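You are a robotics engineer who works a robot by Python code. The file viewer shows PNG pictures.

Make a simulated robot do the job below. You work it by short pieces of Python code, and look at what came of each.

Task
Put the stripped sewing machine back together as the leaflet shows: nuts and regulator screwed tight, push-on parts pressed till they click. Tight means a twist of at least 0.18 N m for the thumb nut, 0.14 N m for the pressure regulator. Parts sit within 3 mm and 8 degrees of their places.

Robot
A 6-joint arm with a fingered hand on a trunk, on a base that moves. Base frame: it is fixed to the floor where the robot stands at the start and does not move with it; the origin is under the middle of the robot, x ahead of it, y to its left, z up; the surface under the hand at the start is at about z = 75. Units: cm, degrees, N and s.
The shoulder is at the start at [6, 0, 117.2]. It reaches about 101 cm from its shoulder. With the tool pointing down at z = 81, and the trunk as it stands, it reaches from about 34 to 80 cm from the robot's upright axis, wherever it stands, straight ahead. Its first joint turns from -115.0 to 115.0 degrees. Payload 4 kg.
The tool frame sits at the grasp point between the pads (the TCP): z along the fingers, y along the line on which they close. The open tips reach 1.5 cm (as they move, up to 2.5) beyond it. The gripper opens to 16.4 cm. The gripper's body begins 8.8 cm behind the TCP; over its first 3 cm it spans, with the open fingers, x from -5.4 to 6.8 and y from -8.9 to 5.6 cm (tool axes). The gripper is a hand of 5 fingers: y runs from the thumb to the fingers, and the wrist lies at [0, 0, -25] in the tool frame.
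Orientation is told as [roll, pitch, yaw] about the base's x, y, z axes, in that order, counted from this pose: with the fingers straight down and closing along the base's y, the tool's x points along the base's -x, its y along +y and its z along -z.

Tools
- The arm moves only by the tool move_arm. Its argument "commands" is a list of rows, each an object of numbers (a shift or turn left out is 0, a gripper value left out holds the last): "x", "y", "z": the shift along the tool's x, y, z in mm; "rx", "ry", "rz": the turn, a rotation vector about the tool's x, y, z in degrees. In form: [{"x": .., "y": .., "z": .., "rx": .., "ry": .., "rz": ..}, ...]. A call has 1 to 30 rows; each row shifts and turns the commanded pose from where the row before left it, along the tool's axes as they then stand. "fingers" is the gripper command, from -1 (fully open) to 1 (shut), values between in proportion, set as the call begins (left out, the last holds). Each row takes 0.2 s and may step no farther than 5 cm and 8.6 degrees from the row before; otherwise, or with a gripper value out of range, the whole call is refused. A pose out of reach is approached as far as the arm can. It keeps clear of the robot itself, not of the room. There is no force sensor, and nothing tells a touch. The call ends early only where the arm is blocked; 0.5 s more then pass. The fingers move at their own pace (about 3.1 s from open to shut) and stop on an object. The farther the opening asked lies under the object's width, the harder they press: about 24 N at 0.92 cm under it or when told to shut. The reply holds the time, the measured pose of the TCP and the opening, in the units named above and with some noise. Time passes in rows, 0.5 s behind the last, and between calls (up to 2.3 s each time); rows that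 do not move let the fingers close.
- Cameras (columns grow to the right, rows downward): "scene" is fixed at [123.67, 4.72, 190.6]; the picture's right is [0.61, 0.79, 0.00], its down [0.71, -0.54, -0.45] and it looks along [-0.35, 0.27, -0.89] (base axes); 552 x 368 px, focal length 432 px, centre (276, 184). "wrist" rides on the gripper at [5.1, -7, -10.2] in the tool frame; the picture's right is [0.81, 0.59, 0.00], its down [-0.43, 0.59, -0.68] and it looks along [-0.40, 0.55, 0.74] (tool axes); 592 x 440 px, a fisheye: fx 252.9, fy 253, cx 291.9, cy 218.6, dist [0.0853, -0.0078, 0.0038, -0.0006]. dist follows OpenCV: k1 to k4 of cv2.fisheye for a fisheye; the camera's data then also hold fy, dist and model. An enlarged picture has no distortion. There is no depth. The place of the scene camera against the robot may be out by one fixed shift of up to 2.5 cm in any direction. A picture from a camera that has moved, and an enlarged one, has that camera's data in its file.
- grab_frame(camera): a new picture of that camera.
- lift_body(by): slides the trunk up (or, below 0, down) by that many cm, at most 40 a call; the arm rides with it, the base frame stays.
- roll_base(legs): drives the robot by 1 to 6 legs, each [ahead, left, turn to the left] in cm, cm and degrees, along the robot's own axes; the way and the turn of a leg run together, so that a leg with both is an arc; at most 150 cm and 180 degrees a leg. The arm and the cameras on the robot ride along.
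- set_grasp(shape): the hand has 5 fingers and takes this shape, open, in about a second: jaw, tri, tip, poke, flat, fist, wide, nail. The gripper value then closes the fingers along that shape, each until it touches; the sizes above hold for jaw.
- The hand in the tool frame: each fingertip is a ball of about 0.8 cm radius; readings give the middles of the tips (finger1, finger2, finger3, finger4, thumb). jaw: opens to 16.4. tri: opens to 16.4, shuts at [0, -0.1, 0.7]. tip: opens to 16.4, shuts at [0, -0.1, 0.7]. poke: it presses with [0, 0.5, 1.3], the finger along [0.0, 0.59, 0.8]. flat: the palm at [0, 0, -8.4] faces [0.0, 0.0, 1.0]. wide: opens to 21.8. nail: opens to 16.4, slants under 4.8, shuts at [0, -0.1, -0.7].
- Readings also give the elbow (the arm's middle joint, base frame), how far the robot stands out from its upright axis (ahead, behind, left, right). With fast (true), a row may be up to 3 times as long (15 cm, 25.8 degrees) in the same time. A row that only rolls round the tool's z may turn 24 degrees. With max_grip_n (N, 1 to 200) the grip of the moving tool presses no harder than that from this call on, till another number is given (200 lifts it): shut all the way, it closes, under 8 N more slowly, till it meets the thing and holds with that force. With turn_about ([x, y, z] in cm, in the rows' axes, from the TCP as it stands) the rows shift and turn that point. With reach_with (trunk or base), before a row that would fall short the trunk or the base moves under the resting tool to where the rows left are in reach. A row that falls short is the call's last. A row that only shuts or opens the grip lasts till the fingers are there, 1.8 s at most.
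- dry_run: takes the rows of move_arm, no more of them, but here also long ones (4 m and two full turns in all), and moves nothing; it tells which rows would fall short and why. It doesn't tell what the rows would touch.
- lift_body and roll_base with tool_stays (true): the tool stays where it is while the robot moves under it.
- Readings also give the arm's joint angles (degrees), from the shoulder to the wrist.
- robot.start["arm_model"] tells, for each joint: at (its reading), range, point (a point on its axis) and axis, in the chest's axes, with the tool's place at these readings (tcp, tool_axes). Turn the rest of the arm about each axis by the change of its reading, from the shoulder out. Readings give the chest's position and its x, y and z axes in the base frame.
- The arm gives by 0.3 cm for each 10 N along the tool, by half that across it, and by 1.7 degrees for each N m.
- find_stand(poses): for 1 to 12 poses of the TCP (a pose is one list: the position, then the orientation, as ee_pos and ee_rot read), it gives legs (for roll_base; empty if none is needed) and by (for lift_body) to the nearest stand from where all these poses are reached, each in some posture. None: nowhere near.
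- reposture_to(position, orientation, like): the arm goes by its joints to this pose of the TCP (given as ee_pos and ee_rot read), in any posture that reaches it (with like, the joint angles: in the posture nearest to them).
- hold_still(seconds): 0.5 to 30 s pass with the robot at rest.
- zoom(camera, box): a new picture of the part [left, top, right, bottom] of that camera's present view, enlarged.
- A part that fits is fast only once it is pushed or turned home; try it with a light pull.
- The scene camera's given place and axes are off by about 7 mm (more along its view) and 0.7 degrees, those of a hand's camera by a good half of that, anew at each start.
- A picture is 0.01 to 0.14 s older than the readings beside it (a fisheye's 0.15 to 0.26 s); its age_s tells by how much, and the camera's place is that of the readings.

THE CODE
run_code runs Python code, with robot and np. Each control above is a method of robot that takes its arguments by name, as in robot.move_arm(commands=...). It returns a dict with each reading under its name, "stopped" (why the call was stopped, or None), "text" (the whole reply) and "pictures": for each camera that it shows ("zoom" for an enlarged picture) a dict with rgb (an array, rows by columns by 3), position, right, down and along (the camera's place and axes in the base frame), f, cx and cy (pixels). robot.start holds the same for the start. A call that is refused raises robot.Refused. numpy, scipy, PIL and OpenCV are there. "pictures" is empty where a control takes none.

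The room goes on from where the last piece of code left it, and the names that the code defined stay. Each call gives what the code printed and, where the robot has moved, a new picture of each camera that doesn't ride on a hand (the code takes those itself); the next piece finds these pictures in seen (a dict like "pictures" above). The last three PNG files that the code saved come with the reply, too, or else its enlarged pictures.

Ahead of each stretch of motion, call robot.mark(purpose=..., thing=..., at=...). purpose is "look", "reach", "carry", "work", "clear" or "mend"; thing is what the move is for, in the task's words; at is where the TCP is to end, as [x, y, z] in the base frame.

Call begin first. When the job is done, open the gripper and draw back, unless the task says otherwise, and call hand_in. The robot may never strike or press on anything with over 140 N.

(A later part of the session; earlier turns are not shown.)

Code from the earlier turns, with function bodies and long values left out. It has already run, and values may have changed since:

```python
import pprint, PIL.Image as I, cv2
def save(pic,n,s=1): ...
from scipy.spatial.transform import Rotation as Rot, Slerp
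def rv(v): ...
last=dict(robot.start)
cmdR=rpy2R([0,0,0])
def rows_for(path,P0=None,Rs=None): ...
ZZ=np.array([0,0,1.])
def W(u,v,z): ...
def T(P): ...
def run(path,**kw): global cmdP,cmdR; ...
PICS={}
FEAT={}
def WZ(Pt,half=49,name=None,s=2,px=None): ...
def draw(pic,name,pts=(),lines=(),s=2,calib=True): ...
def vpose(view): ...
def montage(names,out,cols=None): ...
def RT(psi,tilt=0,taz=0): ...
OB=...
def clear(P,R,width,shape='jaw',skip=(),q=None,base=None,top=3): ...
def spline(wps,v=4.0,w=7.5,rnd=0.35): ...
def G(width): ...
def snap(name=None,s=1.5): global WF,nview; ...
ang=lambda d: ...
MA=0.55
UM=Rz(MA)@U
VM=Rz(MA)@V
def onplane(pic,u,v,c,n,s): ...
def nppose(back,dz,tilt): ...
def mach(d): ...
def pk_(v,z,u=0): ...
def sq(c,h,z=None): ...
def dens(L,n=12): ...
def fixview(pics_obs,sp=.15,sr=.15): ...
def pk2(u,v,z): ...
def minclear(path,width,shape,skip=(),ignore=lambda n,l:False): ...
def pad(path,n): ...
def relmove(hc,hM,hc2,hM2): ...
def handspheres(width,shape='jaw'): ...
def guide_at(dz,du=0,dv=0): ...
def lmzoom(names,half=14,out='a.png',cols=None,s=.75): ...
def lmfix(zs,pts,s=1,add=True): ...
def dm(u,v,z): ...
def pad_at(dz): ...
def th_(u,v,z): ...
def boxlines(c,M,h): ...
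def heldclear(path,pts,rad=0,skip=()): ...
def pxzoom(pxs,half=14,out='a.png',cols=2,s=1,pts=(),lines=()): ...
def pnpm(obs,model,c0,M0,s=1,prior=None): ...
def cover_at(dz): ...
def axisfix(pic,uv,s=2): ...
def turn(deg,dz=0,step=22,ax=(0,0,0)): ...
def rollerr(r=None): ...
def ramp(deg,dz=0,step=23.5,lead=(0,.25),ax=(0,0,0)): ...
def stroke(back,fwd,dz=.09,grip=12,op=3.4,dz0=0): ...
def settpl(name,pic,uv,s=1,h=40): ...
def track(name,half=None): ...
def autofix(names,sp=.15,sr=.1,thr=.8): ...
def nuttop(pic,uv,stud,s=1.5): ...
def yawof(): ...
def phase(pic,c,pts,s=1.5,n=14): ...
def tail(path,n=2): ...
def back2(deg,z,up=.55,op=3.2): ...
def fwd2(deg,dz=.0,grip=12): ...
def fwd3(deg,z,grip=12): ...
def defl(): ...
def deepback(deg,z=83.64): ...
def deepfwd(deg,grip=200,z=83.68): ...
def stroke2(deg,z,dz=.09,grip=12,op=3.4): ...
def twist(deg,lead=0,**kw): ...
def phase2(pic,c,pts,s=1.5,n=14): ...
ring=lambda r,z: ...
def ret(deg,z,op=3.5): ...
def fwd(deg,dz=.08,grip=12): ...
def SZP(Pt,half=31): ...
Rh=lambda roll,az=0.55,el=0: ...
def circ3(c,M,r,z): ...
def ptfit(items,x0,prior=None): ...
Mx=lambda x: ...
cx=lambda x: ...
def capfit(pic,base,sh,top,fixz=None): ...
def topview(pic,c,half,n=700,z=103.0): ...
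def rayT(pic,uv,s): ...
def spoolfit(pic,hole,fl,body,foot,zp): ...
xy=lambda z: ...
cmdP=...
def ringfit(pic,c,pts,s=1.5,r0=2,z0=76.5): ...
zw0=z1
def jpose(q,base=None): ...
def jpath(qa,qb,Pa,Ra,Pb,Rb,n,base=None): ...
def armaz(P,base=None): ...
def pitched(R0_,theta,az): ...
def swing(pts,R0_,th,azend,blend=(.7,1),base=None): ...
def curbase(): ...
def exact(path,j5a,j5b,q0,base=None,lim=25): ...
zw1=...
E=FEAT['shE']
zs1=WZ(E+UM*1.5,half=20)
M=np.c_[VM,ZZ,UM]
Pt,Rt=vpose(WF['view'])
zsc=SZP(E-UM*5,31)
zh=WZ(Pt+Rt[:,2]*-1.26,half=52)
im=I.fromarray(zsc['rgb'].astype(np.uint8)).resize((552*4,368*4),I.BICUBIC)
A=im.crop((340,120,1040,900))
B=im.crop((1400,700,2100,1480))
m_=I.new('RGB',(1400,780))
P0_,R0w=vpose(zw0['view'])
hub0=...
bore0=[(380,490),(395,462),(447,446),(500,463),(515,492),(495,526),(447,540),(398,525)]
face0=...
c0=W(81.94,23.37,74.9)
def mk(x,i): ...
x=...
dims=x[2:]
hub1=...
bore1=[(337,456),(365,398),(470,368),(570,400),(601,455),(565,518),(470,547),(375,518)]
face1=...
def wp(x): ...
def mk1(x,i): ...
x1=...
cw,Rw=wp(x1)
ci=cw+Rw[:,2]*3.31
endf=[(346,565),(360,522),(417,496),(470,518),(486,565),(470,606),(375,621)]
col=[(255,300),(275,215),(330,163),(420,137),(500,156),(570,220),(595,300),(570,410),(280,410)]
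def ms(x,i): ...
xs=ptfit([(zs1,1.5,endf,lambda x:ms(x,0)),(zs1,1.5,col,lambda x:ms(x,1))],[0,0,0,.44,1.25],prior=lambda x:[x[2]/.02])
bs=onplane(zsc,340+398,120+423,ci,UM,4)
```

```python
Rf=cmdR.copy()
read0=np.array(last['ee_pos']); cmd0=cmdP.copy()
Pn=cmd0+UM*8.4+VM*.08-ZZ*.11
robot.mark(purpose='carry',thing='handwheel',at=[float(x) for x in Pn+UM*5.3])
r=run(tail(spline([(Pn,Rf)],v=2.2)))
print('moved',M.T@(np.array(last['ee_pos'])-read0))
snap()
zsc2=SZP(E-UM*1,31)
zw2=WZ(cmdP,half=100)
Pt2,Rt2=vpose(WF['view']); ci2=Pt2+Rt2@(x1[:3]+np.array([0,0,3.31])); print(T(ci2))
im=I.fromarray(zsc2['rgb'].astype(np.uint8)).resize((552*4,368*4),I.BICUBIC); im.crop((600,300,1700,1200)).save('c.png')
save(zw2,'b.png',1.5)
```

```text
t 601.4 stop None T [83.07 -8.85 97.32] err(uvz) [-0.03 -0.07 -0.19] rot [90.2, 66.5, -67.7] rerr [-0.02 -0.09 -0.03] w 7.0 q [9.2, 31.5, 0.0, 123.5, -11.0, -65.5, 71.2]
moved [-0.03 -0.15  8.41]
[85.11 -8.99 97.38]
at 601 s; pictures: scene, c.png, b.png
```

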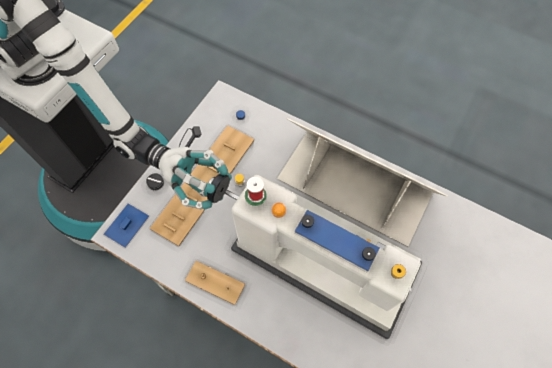

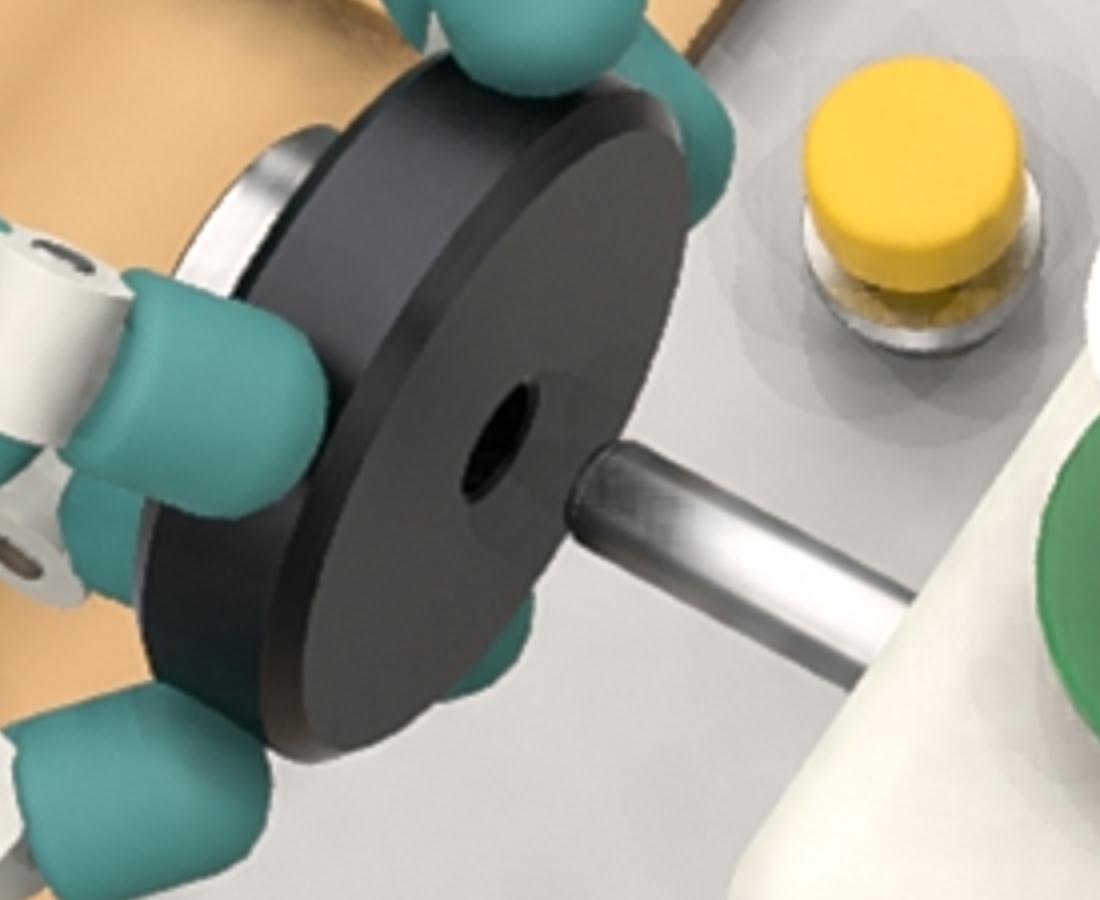

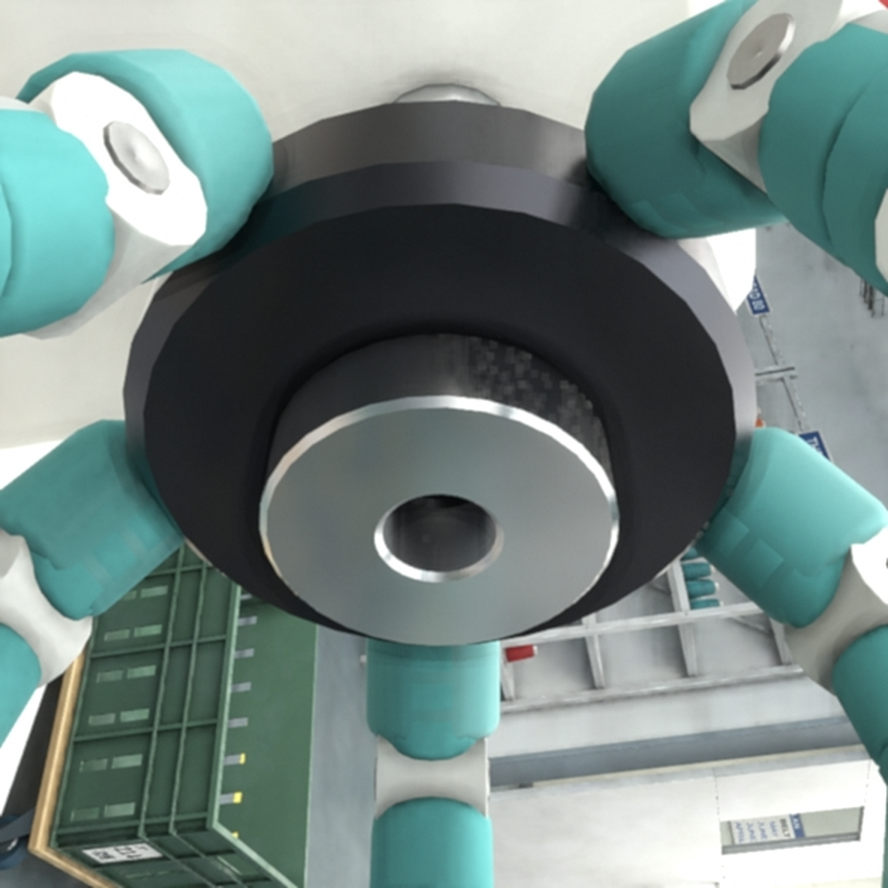

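```python
Pa=cmdP+VM*.05+ZZ*.02
r=run([(Pa+UM*d,Rf) for d in (.45,.8,1.05,1.3,1.65,2.1)]); defl()
print(M.T@(np.array(last['ee_pos'])-cmdP))
```

```text
t 603.1 stop None T [85.27 -8.7  97.31] err(uvz) [ 0.07  0.01 -0.22] rot [90.2, 66.5, -67.7] rerr [-0.02 -0.09 -0.03] w 7.0 q [8.7, 33.4, 0.0, 119.7, -10.6, -63.6, 71.4]
defl [-1.1  1.2  0.3  1.   0. ] r [4.35 4.35 4.13 4.08 4.05] z [0.65 0.67 0.62 0.6  0.58] roll -0.05
[ 0.01 -0.22  0.07]
at 603 s; pictures: scene
```

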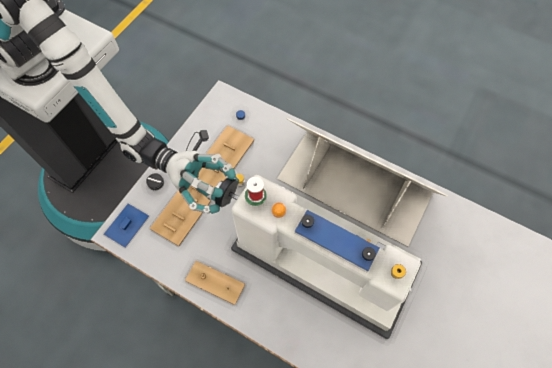

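```python
Pa2=cmdP.copy()
robot.mark(purpose='work',thing='handwheel',at=[float(x) for x in Pa2+UM*4.1])
r=run([(Pa2+UM*d,Rf) for d in (.6,1.3,2.0,2.6,3.0,3.3,3.5)],fingers=1,max_grip_n=24); defl()
print(M.T@(np.array(last['ee_pos'])-cmdP))
snap()
zw3=WZ(cmdP,half=100); save(zw3,'b.png',1.5)
zsc3=SZP(E+UM*2,31); save(zsc3,'c.png',2)
```

```text
t 604.8 stop None T [88.51 -8.67 97.37] err(uvz) [-0.18 -0.   -0.16] rot [90.2, 66.4, -67.7] rerr [-0.11 -0.13 -0.03] w 7.05 q [8.0, 36.5, 0.0, 113.4, -10.1, -60.4, 71.6]
defl [ 1.1  1.2  0.3 -1.   0.6] r [4.34 4.35 4.13 4.1  4.09] z [0.58 0.67 0.62 0.55 0.47] roll -0.15
[ 0.   -0.16 -0.18]
at 605 s; pictures: scene, b.png, c.png
```

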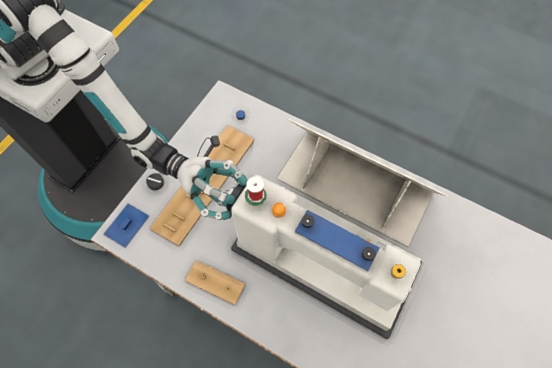

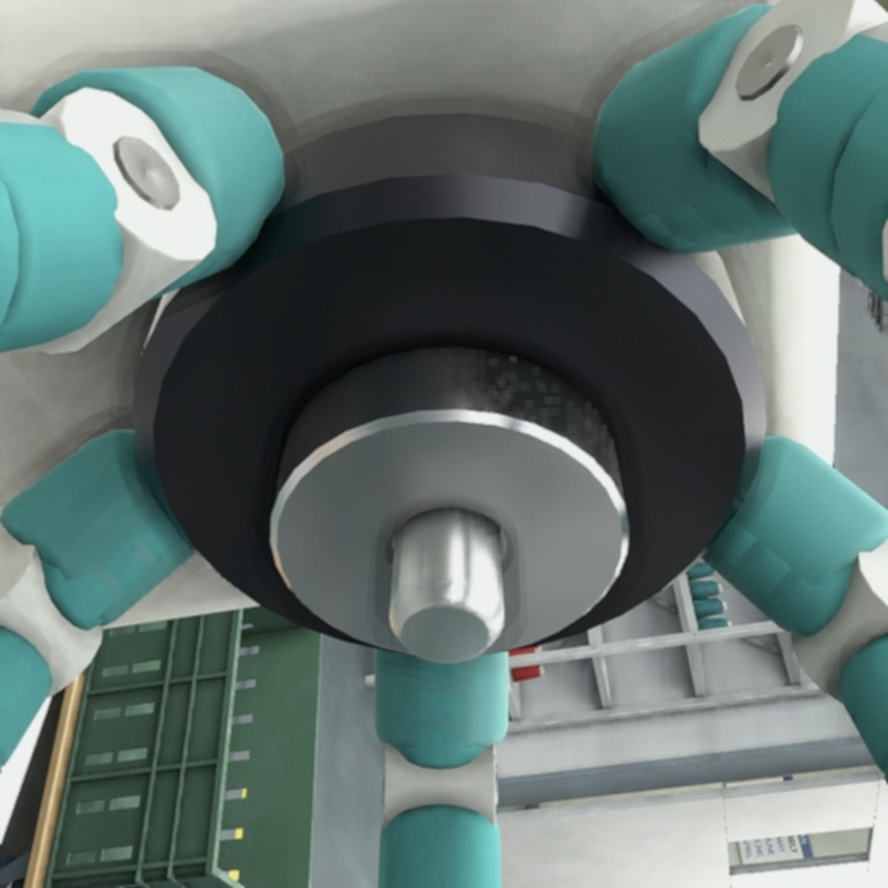

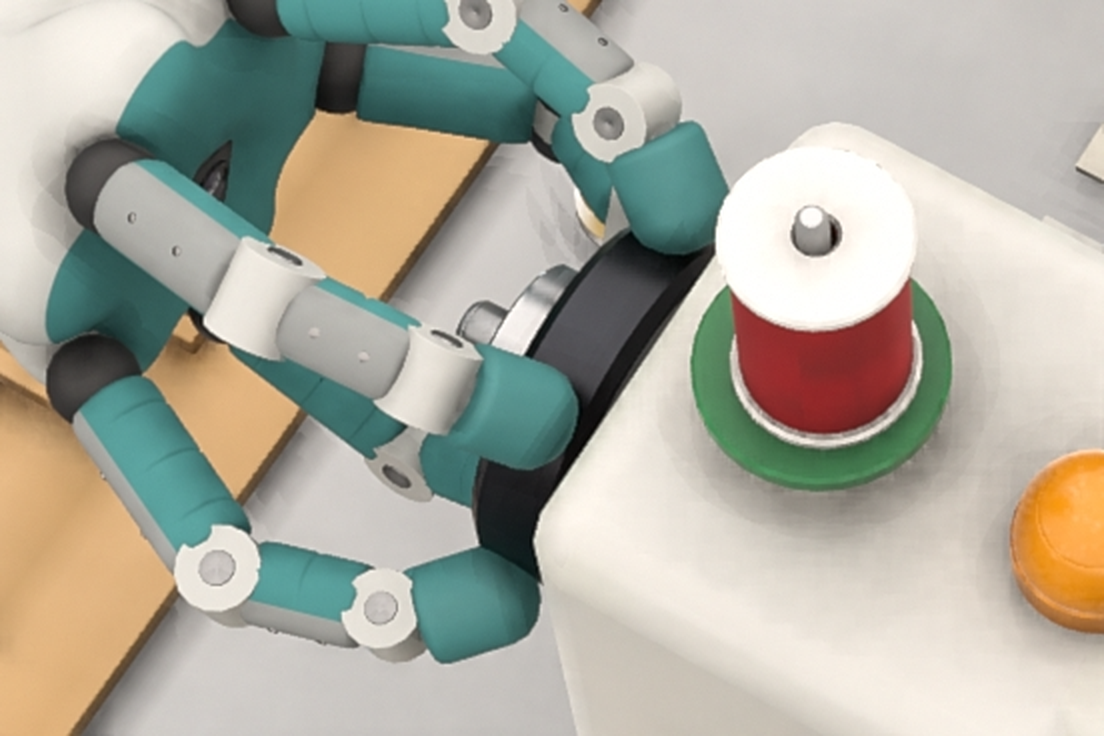

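```python
def protr(z,endpts,hubpts,s=1.5):
    Pt_,Rt_=vpose(z['view'])
    def m(x,i):
        c=Pt_+Rt_@np.array([x[0],x[1],x[2]]); return circ3(c,Rt_,*[(1.94,0),(.44,-x[3])][i])
    x=ptfit([(z,s,hubpts,lambda x:m(x,0)),(z,s,endpts,lambda x:m(x,1))],[0,.15,-1.35,1.]); print('hub in tool',x[:3],'protrusion',x[3]); return x
zp=WZ(cmdP-UM*1.8,half=52); save(zp,'a.png',1.5)
Pa3=cmdP.copy()
r=run([(Pa3+UM*d,Rf) for d in (.2,.4,.6,.8,1.0)]); defl()
print(M.T@(np.array(last['ee_pos'])-cmdP))
snap()
zp2=WZ(np.array(last['ee_pos'])-UM*1.8,half=52); save(zp2,'b.png',1.5)
zsc4=SZP(E+UM*2,31); save(zsc4,'c.png',2)
```

```text
t 606.0 stop None T [88.69 -8.64 97.38] err(uvz) [-1.01  0.02 -0.15] rot [90.2, 66.5, -67.7] rerr [-0.02 -0.09 -0.03] w 7.09 q [7.9, 37.0, 0.0, 112.7, -9.8, -60.1, 71.5]
defl [-1.2  1.2  0.7 -1.   0.6] r [4.32 4.35 4.2  4.1  4.09] z [0.6  0.67 0.55 0.55 0.47] roll -0.05
[ 0.03 -0.15 -1.01]
at 606 s; pictures: scene, a.png, b.png, c.png
```

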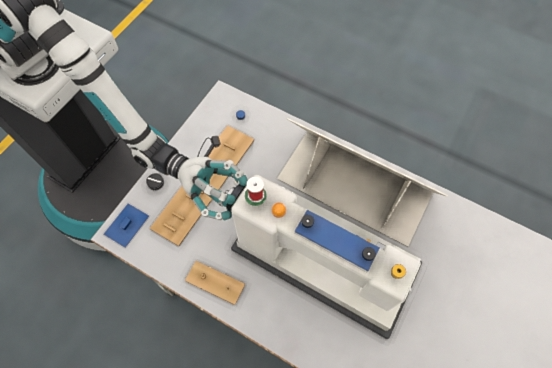

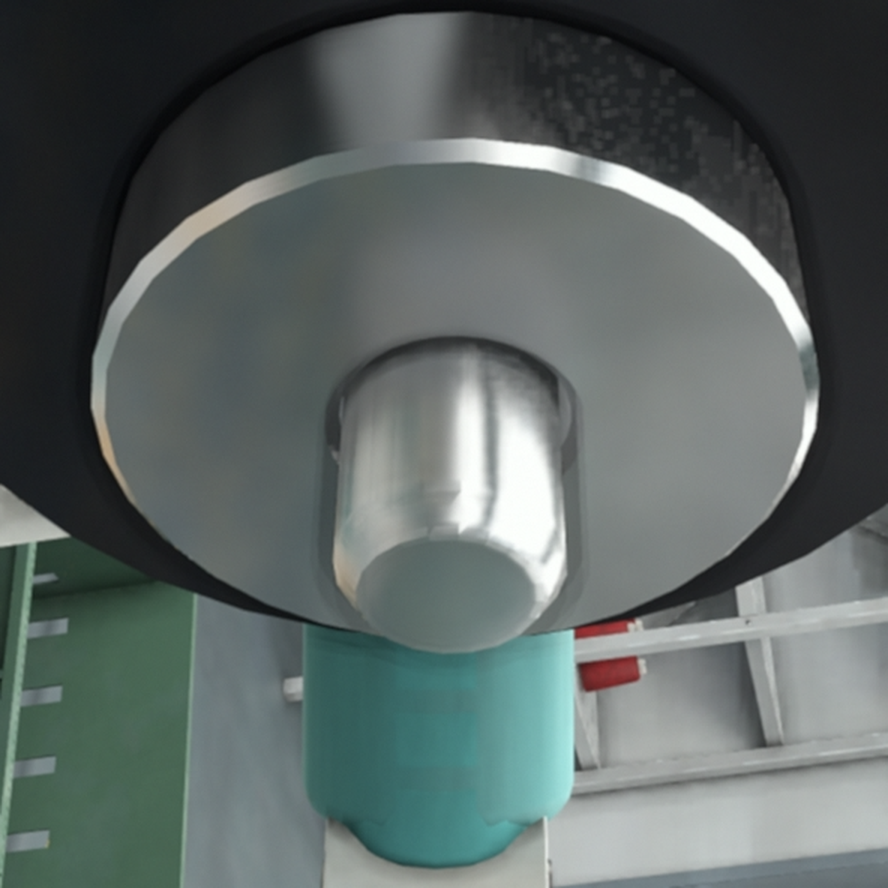

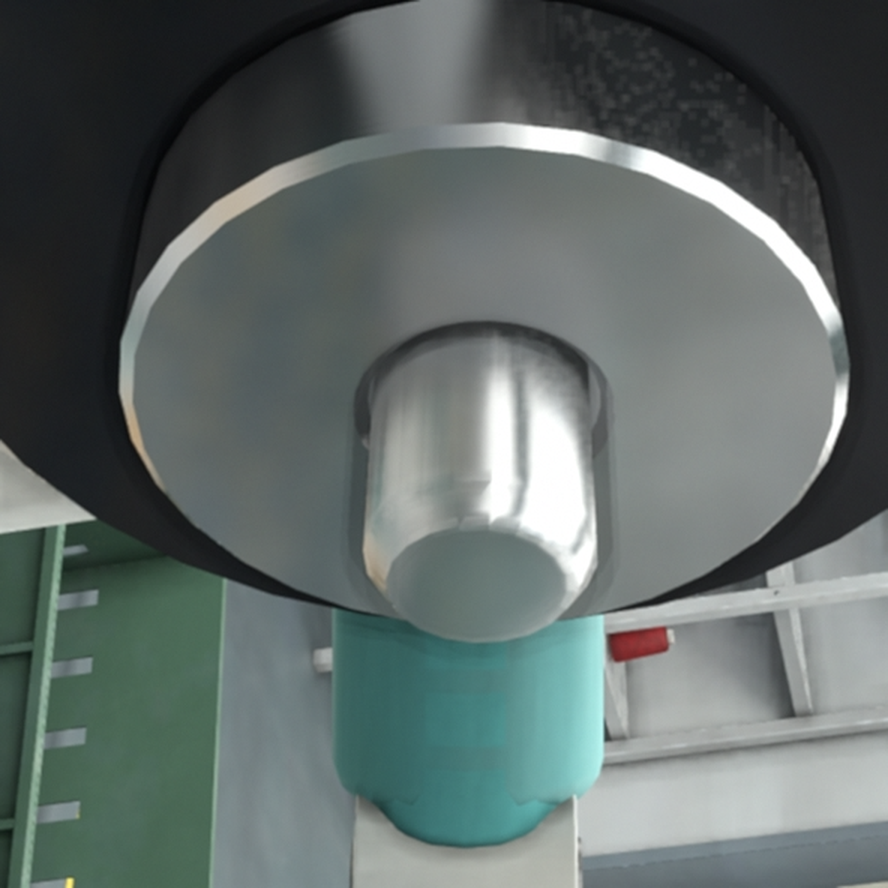

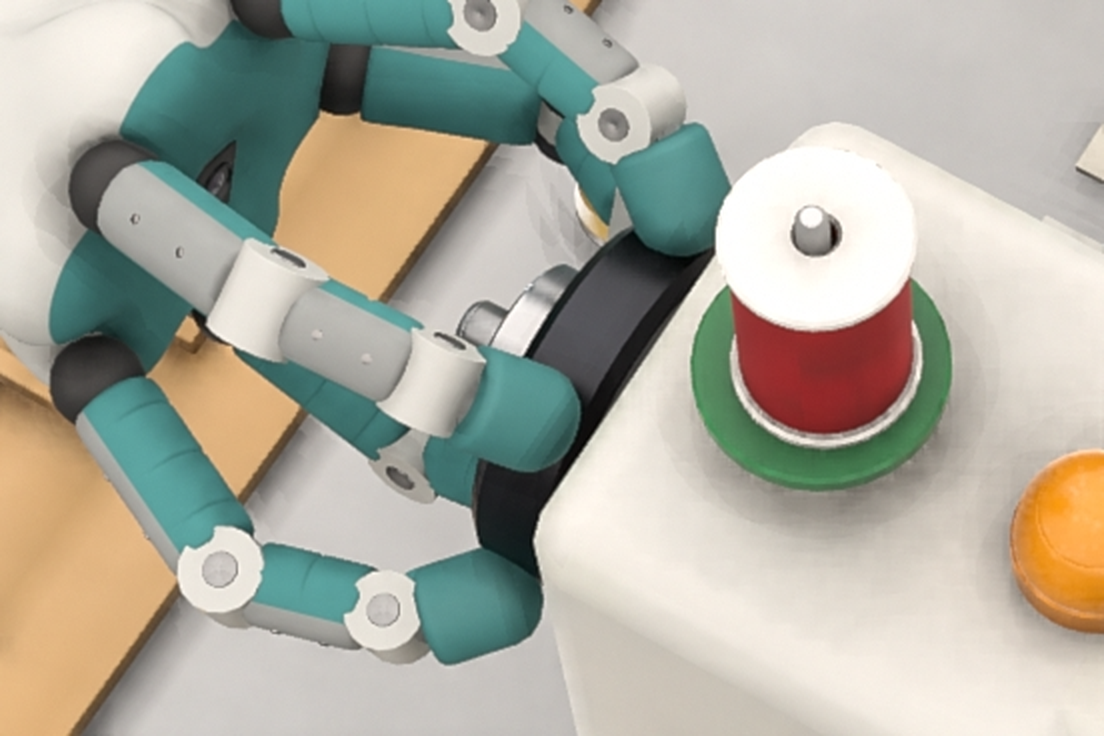

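```python
xa=protr(zp,[(357,600),(380,562),(448,539),(515,562),(535,600),(510,637),(447,653),(382,637)],[(105,385),(120,325),(190,248),(295,188),(455,162),(600,184),(725,253),(790,325),(803,390),(780,495),(690,585),(250,600),(150,525)])
xb=protr(zp2,[(386,590),(408,551),(477,528),(545,551),(566,590),(540,627),(476,643),(410,627)],[(134,370),(150,308),(220,231),(325,171),(485,146),(630,168),(755,237),(820,310),(833,375),(810,480),(720,570),(280,585),(180,510)])
# shaft length as seen before
def ms(x,i):
    c=E+M@np.array([x[0],x[1],0]); return circ3(c,M,*[(x[2],0),(x[3],x[4])][i])
xs=ptfit([(zs1,1.5,endf,lambda x:ms(x,0)),(zs1,1.5,col,lambda x:ms(x,1))],[0,0,.44,1.25,4.36]); print(xs)
```

```text
rms px 3.28 sd [0.   0.01 0.01 0.  ]
hub in tool [ 0.05  0.26 -1.4 ] protrusion 1.1650913498971134
rms px 3.54 sd [0.   0.01 0.01 0.  ]
hub in tool [ 0.06  0.23 -1.43] protrusion 1.1926556239254709
rms px 1.54 sd [0.   0.   0.   0.   0.02]
[-0.1  -0.19  0.44  1.25  4.41]
at 606 s; pictures: none, as the robot has not moved
```

```python
Pw=Pa3-UM*.15
r=run([(Pa3+UM*d,Rf) for d in (.6,.25,0,-.1)])
r=run([(Pa3+UM*d,Rf) for d in (-.15,-.15,-.3,-.5,-.7,-.9)],fingers=1,max_grip_n=1.5); defl()
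print(M.T@(np.array(last['ee_pos'])-cmdP))
snap()
zp3=WZ(np.array(last['ee_pos'])-UM*1.2,half=52); save(zp3,'b.png',1.5)
zsc5=SZP(E+UM*2,31); save(zsc5,'c.png',2)
```

```text
t 606.9 stop None T [88.53 -8.73 97.44] err(uvz) [-0.06 -0.06 -0.09] rot [90.4, 66.5, -67.6] rerr [ 0.01 -0.17 -0.12] w 7.07 q [8.0, 36.5, 0.0, 113.4, -9.9, -60.4, 71.5]
t 608.6 stop None T [87.79 -8.69 97.32] err(uvz) [-0.   -0.01 -0.21] rot [90.4, 66.5, -67.5] rerr [ 0.01 -0.17 -0.02] w 7.11 q [8.2, 35.7, 0.0, 114.9, -10.3, -61.2, 71.6]
defl [-1.7  1.4 -0.6 -0.4 -0.9] r [4.45 4.49 4.43 4.31 4.34] z [0.64 0.66 0.59 0.66 0.71] roll -0.05
[-0.01 -0.21 -0.  ]
at 609 s; pictures: scene, b.png, c.png
```

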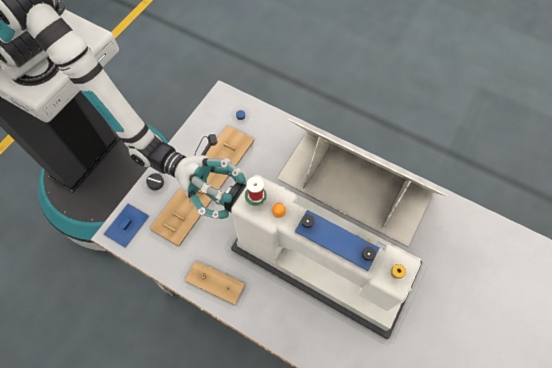

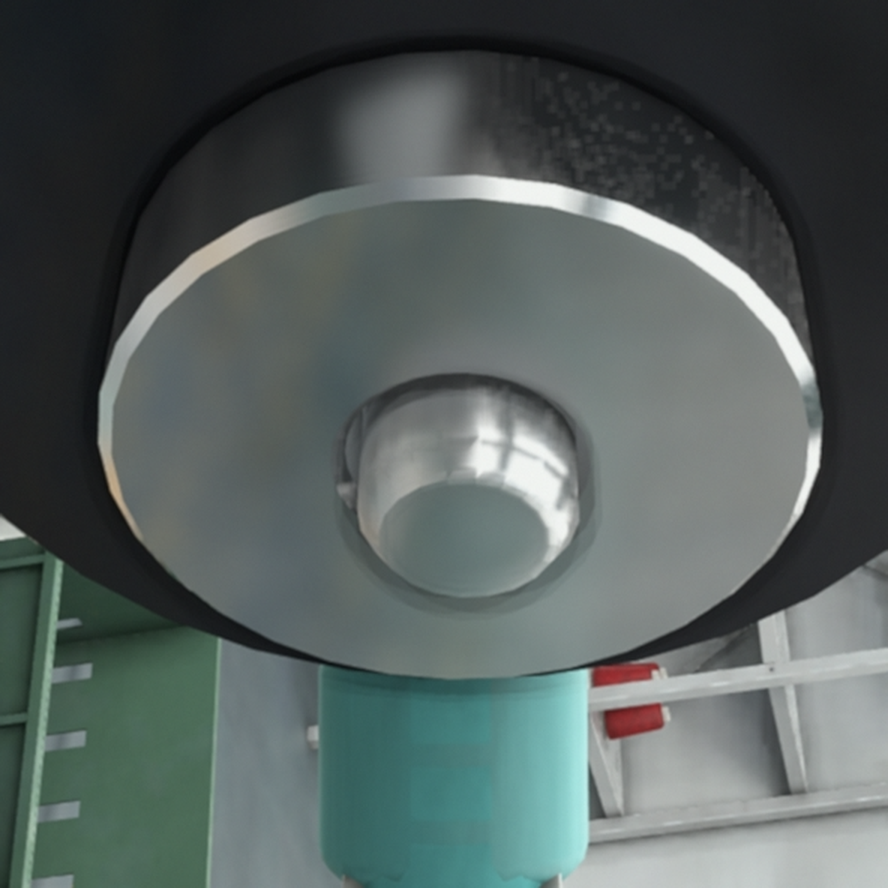

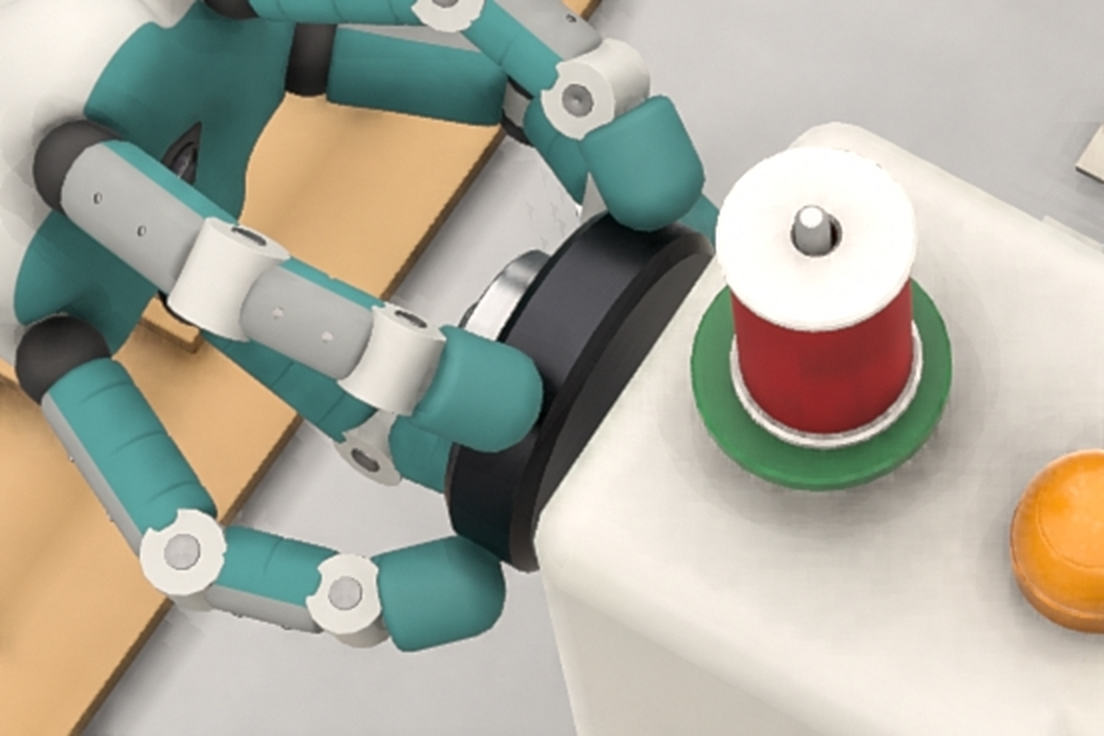

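```python
robot.mark(purpose='work',thing='handwheel',at=[float(x) for x in Pa3])
r=run([(Pa3+UM*d,Rf) for d in (-.9,-.9,-.6,-.3,0,.3,.6,.9,1.2,1.5,1.7)],fingers=1,max_grip_n=24); defl()
print(M.T@(np.array(last['ee_pos'])-cmdP))
snap()
zp4=WZ(np.array(last['ee_pos'])-UM*1.8,half=52); save(zp4,'b.png',1.5)
zsc6=SZP(E+UM*2,31); save(zsc6,'c.png',2)
```

```text
t 611.0 stop None T [88.64 -8.71 97.35] err(uvz) [-1.75 -0.05 -0.18] rot [90.1, 66.6, -67.8] rerr [ 0.06 -0.02 -0.04] w 7.1 q [7.9, 37.3, 0.0, 112.2, -9.9, -59.8, 71.7]
defl [-1.3  1.1  0.4  0.3 -0.3] r [4.26 4.47 4.26 4.15 4.08] z [0.6  0.52 0.5  0.52 0.45] roll 0.05
[-0.04 -0.18 -1.75]
at 611 s; pictures: scene, b.png, c.png
```

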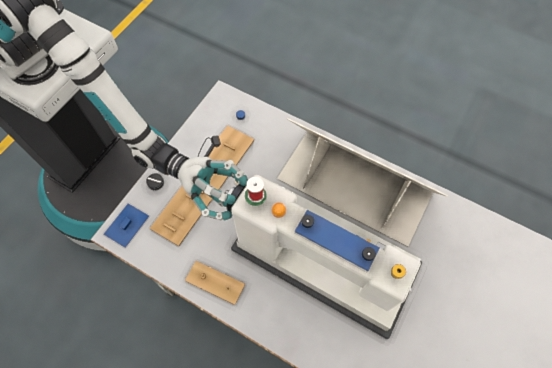

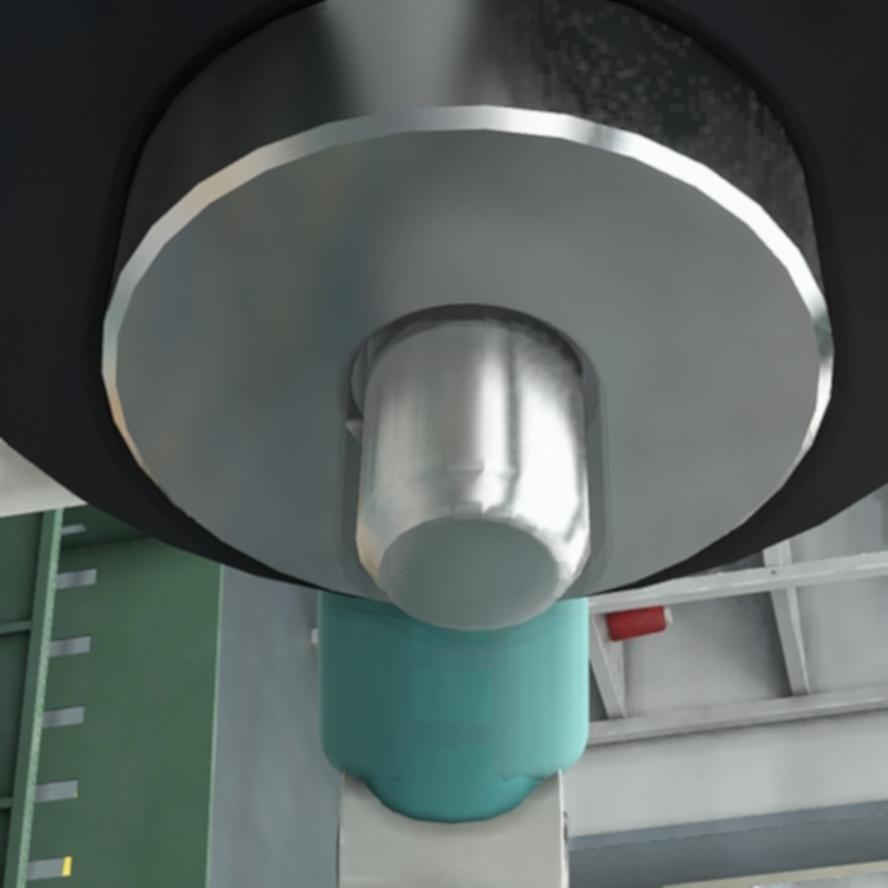

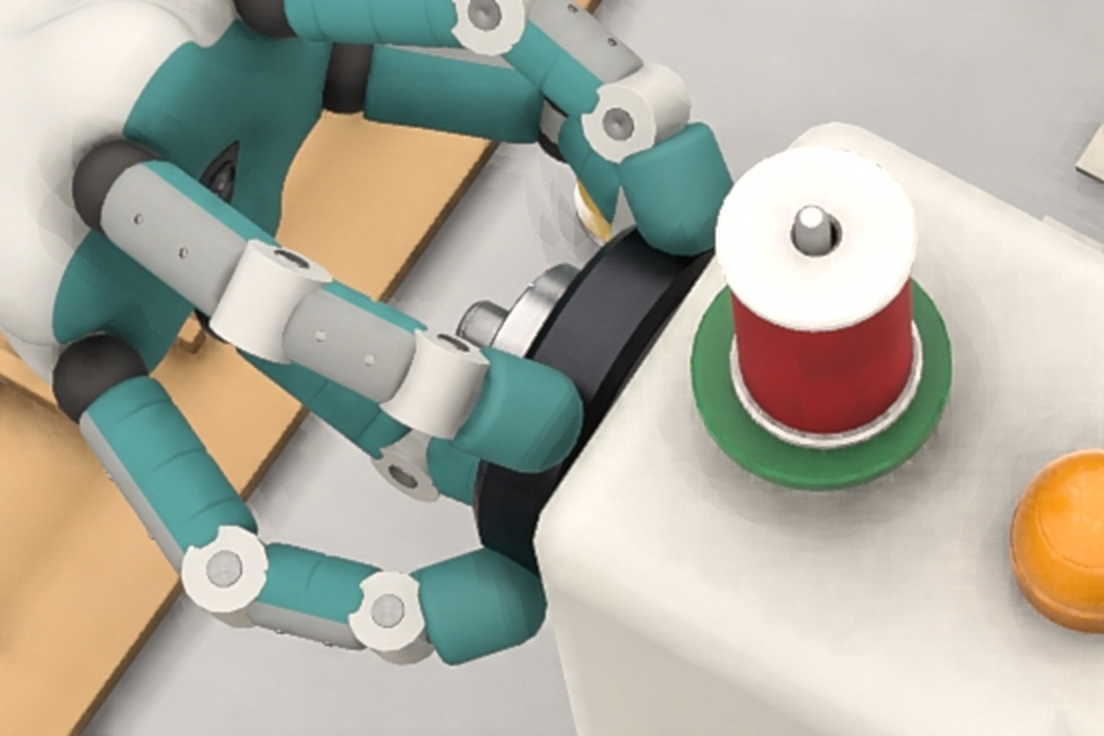

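```python
print([k for k in PICS if k.startswith(('bcap','ten','dial','face'))])
cb=W(67.8,23.5,74.9)
ns=[]
for i,k in enumerate(['bcap_a','bcap_b','bcap_c','bcap_d']):
    p=PICS[k]; print(k,p['view'],p['rgb'].shape,T(p['position']),p['f'])
    draw(p,'t%d.png'%i,lines=[circ3(cb,np.eye(3),1.5,0),circ3(cb,np.eye(3),1.5,1.2)],s=1.2); ns.append('t%d.png'%i)
montage(ns,'a.png',2)
zb=SZP(cb+ZZ*.8,31); draw(zb,'b.png',lines=[circ3(cb,np.eye(3),1.5,0),circ3(cb,np.eye(3),1.5,1.2)],s=2)
```

```text
['ten_a', 'bcap_a', 'dial_a', 'face_a', 'bcap_b', 'ten_b', 'bcap_c', 'face_b', 'bcap_d', 'ten_c', 'ten_d']
bcap_a w62 (592, 592, 3) [53.25 12.27 93.23] 1777.9
bcap_b w123 (592, 592, 3) [60.1  27.99 91.02] 1178.7
bcap_c w124 (592, 592, 3) [60.02 28.04 87.91] 972.1
bcap_d w162 (592, 592, 3) [52.84 30.99 93.7 ] 2208.4
at 611 s; pictures: a.png, b.png
```

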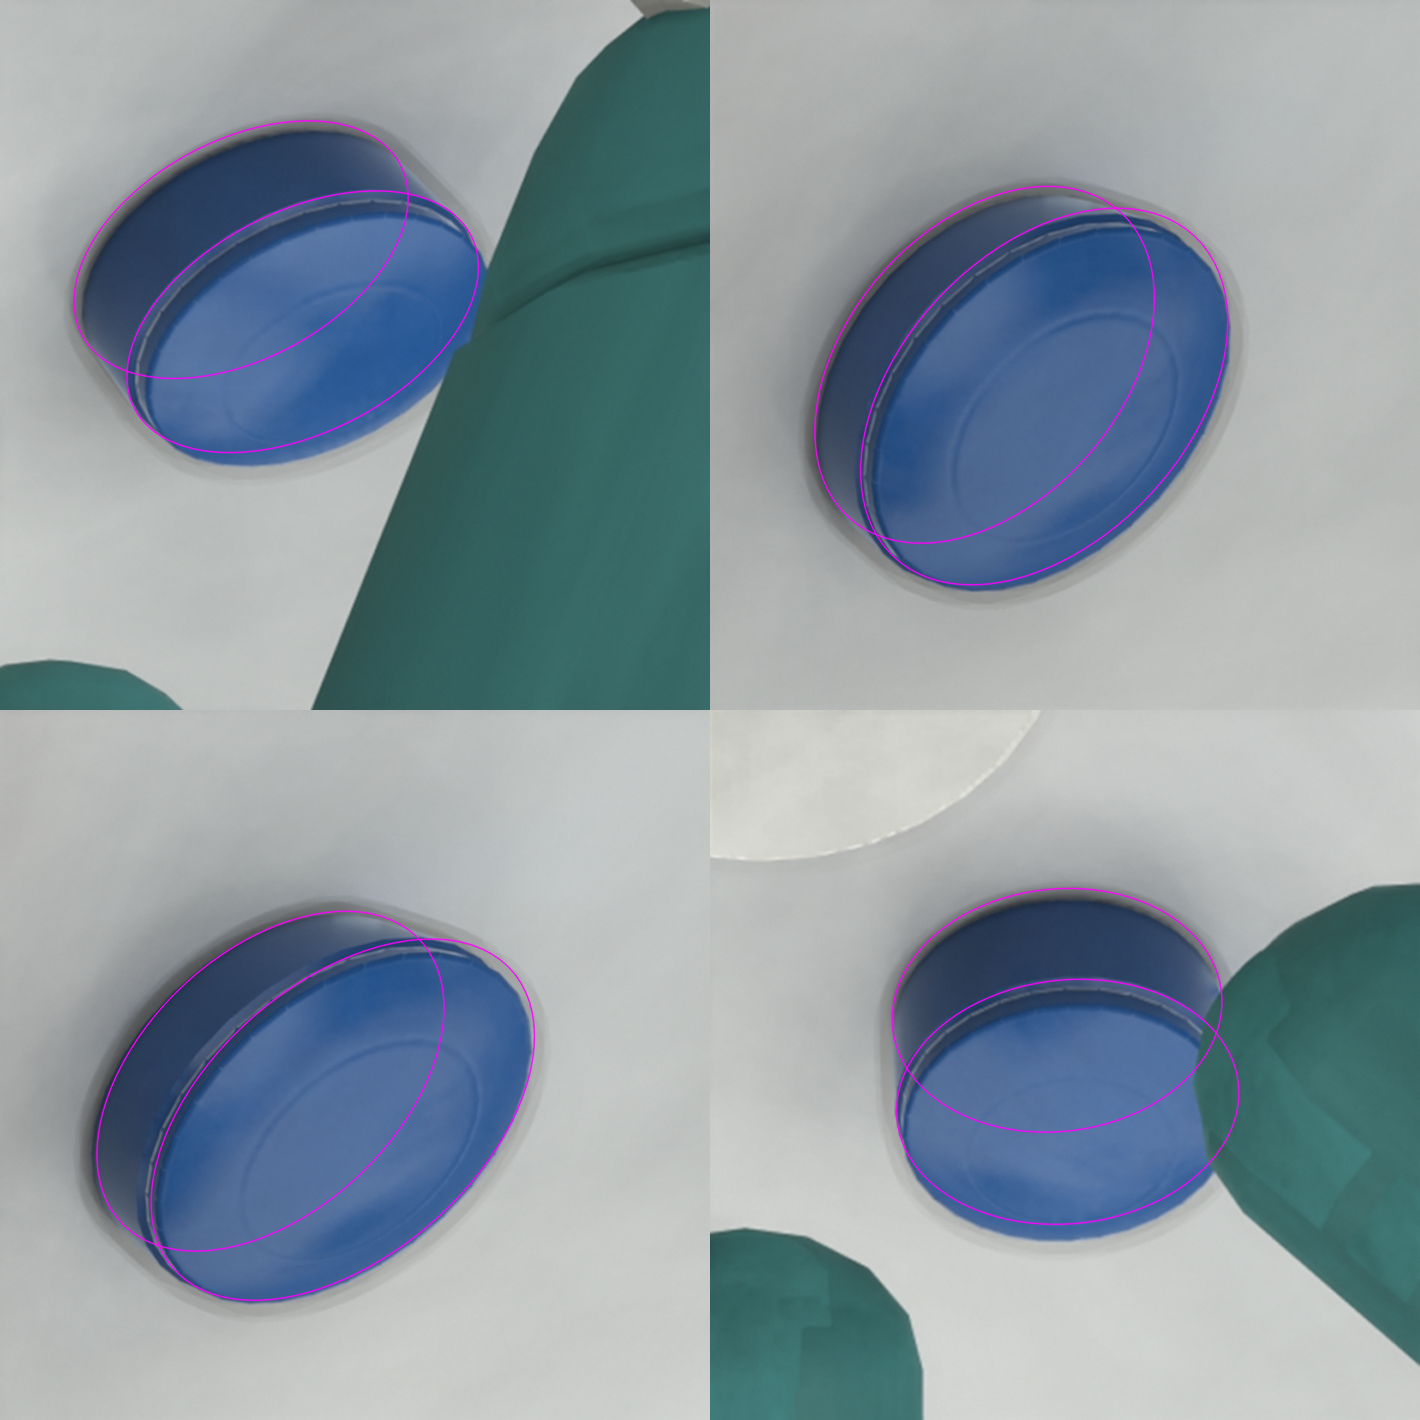

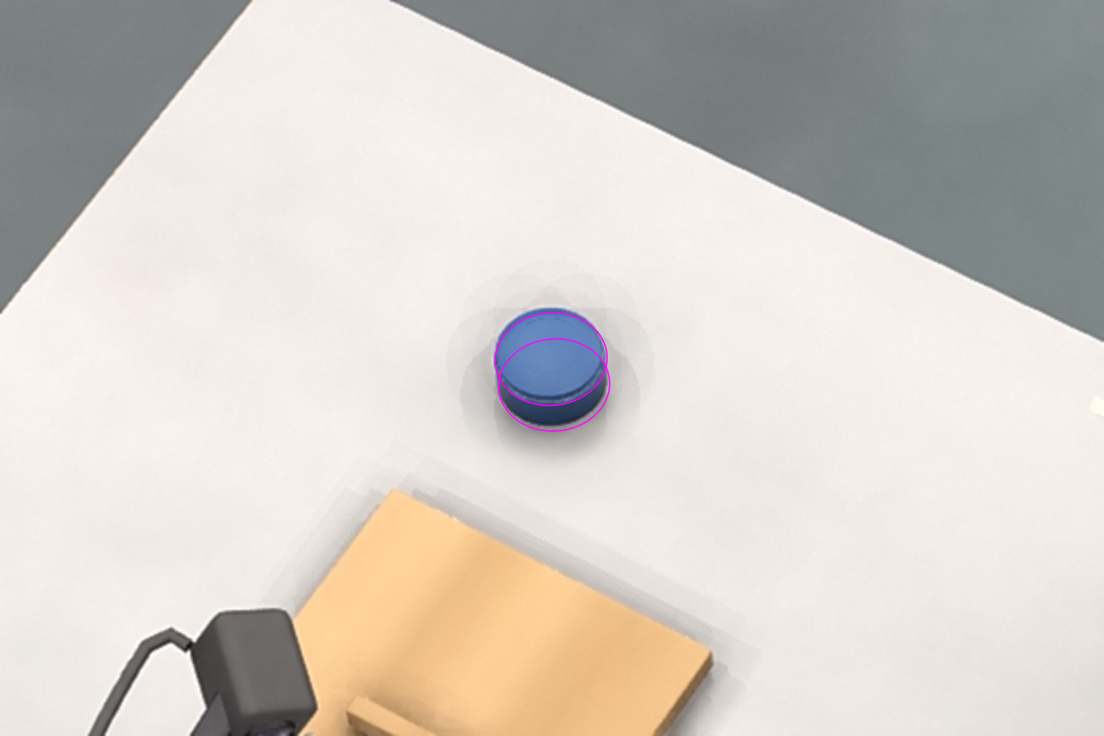

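```python
print(np.degrees(Rot.from_matrix(pitched(RT(-66),90,MA).T@Rf).as_rotvec()))
print(OB['p_cap'],OB['p_rack'],OB['shaft'],OB['p_ten'])
cb=W(67.82,23.5,74.9)
Rn=RT(-66)
print(clear(cb+ZZ*1.9,Rn,4.6,'jaw',skip=('p_cap',),top=4))
print(curbase())
```

```text
[ 0. -0. -0.]
('cyl', array([54.39, 46.76, 75.65]), array([[1., 0., 0.],
       [0., 1., 0.],
       [0., 0., 1.]]), 0.75, 1.5) ('box', array([66.6 , 25.57, 75.33]), array([[ 0.93, -0.37,  0.  ],
       [ 0.37,  0.93,  0.  ],
       [ 0.  ,  0.  ,  1.  ]]), array([ 4.8 , 18.8 ,  0.41]), 0) ('cyl', array([85.43, 24.35, 97.62]), array([[-0.38,  0.  ,  0.93],
       [ 0.93,  0.  ,  0.38],
       [ 0.  ,  1.  ,  0.  ]]), 2.4, 0.6) ('cyl', array([73.5 , 32.71, 76.75]), array([[1., 0., 0.],
       [0., 1., 0.],
       [0., 0., 1.]]), 1.8500000000000014, 1.5)
[(0.1, 'table', 'nail'), (1.1, 'p_rack', 'f3'), (15.6, 'leaf', 'f2'), (16.3, 'p_ten', 'f2')]
(array([  9.9 ,   1.56, 104.42]), 21.474780693316625)
at 611 s; pictures: none, as the robot has not moved
```

```python
Es=W(85.98,-8.88,97.5)
OB['wheel']=('cyl',Es+UM*(1.18+1.2+1.06),M.copy(),1.06,3.75)
OB['hub']=('cyl',Es+UM*(1.18+.6),M.copy(),.6,2.0)
Prel=Pa3-UM*.1
sv=(cmdP.copy(),cmdR.copy())
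pts=[Prel-UM*5.5,W(77,-5.5,96.5),W(73,3,93),W(70,13,88.5),W(68.2,21.5,83.5),cb+ZZ*4.6]
ths=[90,78,55,30,7,0]
wps=swing(pts,Rn,ths,MA)
cmdP=Prel.copy()
p3=spline(wps,v=4,w=7)
q0=np.array(last['joint angles'])
p3,qs=exact(p3,0,0,q0)
print(len(p3)); print(np.round(qs))
print(minclear(p3[:4],9,'jaw',skip=('wheel',)),minclear(p3[4:],9,'jaw'))
cmdP,cmdR=sv
print(robot.dry_run(commands=rows_for([(Prel,Rf)]+p3))['text'])
print(max(np.linalg.norm([r_['rx'],r_['ry'],r_['rz']]) for r_ in rows_for(p3,Prel,Rf)))
```

```text
16
[[  8.  35.   0. 116. -10. -61.  71.]
 [  8.  31.   0. 123. -10. -63.  71.]
 [  6.  25.   0. 130.  -7. -57.  68.]
 [  3.  19.   0. 134.  -4. -49.  67.]
 [  0.  16.   0. 135.  -2. -40.  68.]
 [ -2.  13.   0. 135.  -1. -31.  69.]
 [ -5.  12.   0. 134.   0. -22.  71.]
 [ -8.  12.   0. 132.   0. -13.  73.]
 [-10.  12.   0. 129.   0.  -4.  76.]
 [-13.  14.   0. 125.   0.   5.  79.]
 [-16.  17.   0. 121.   0.  13.  82.]
 [-19.  20.   0. 115.   0.  21.  84.]
 [-22.  25.   0. 109.  -2.  30.  89.]
 [-24.  30.   0. 103.  -1.  38.  90.]
 [-26.  37.   0.  96.  -0.  45.  92.]
 [-27.  40.   0.  92.  -0.  48.  92.]]
(2.3, 'hub', 'tip3') (2.0, 'p_rack', 'nail')
every row is in reach
fingertips at the last pose, as now bent (base frame): [[56.2, 50.7, 78.8], [58.7, 46.2, 78.9], [55.1, 42.7, 78.9], [50.7, 45.0, 78.9], [51.4, 49.8, 78.9]]
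6.945924285098822
at 611 s; pictures: scene
```

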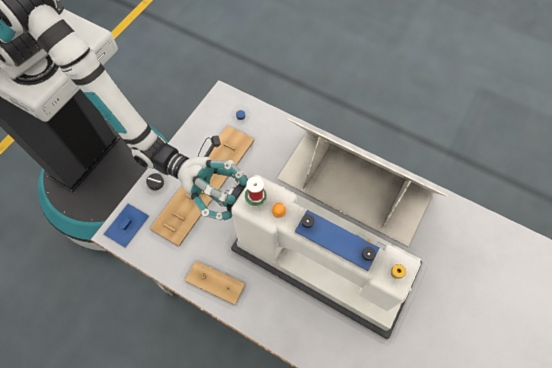

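```python
robot.mark(purpose='clear',thing='handwheel',at=[float(x) for x in Prel-UM*5])
r=run([(Pa3+UM*d,Rf) for d in (1.2,.6,.2,-.05,-.1)])
r=run([(Prel,Rf)]*3+[(Prel-UM*d,Rf) for d in (.8,2.6,4.4,5.2)],fingers=G(9.2))
wps=swing(pts[1:],Rn,ths[1:],MA)
p3=tail(spline(wps,v=4,w=7)); p3,qs=exact(p3,0,0,np.array(last['joint angles']))
print(minclear(p3,7,'jaw'))
d=robot.dry_run(commands=rows_for(p3))['text']; print(d[:60])
assert d.startswith('every row')
robot.mark(purpose='reach',thing='blue cap',at=[float(x) for x in cb+ZZ*1.9])
r=run(p3,fingers=G(4.6),max_grip_n=10)
snap('a.png')
zc=WZ(cb+ZZ*1,half=45); draw(zc,'b.png',lines=[circ3(cb,np.eye(3),1.5,0),circ3(cb,np.eye(3),1.5,1.3)],s=1.5)
zsc7=SZP(E+UM*2,31); save(zsc7,'c.png',2)
```

```text
t 612.3 stop None T [88.63 -8.58 97.29] err(uvz) [ 0.03  0.1  -0.24] rot [90.2, 66.6, -67.8] rerr [ 0.08 -0.05 -0.13] w 7.09 q [8.0, 36.5, 0.0, 113.4, -10.0, -60.3, 71.6]
t 615.4 stop None T [83.52 -8.64 97.32] err(uvz) [ 0.13  0.08 -0.21] rot [90.4, 66.4, -67.5] rerr [-0.08 -0.2  -0.02] w 9.2 q [9.0, 31.8, 0.0, 122.9, -10.8, -65.3, 71.1]
(2.2, 'p_rack', 'nail')
every row is in reach
fingertips at the last pose, as now be
t 619.0 stop None T [67.83 23.57 79.46] err(uvz) [ 0.01  0.07 -0.04] rot [0.0, -0.2, -134.3] rerr [-0.14  0.14  0.1 ] w 4.62 q [-26.5, 39.2, 0.0, 93.7, 0.1, 47.0, 92.3]
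at 619 s; pictures: scene, a.png, b.png, c.png
```

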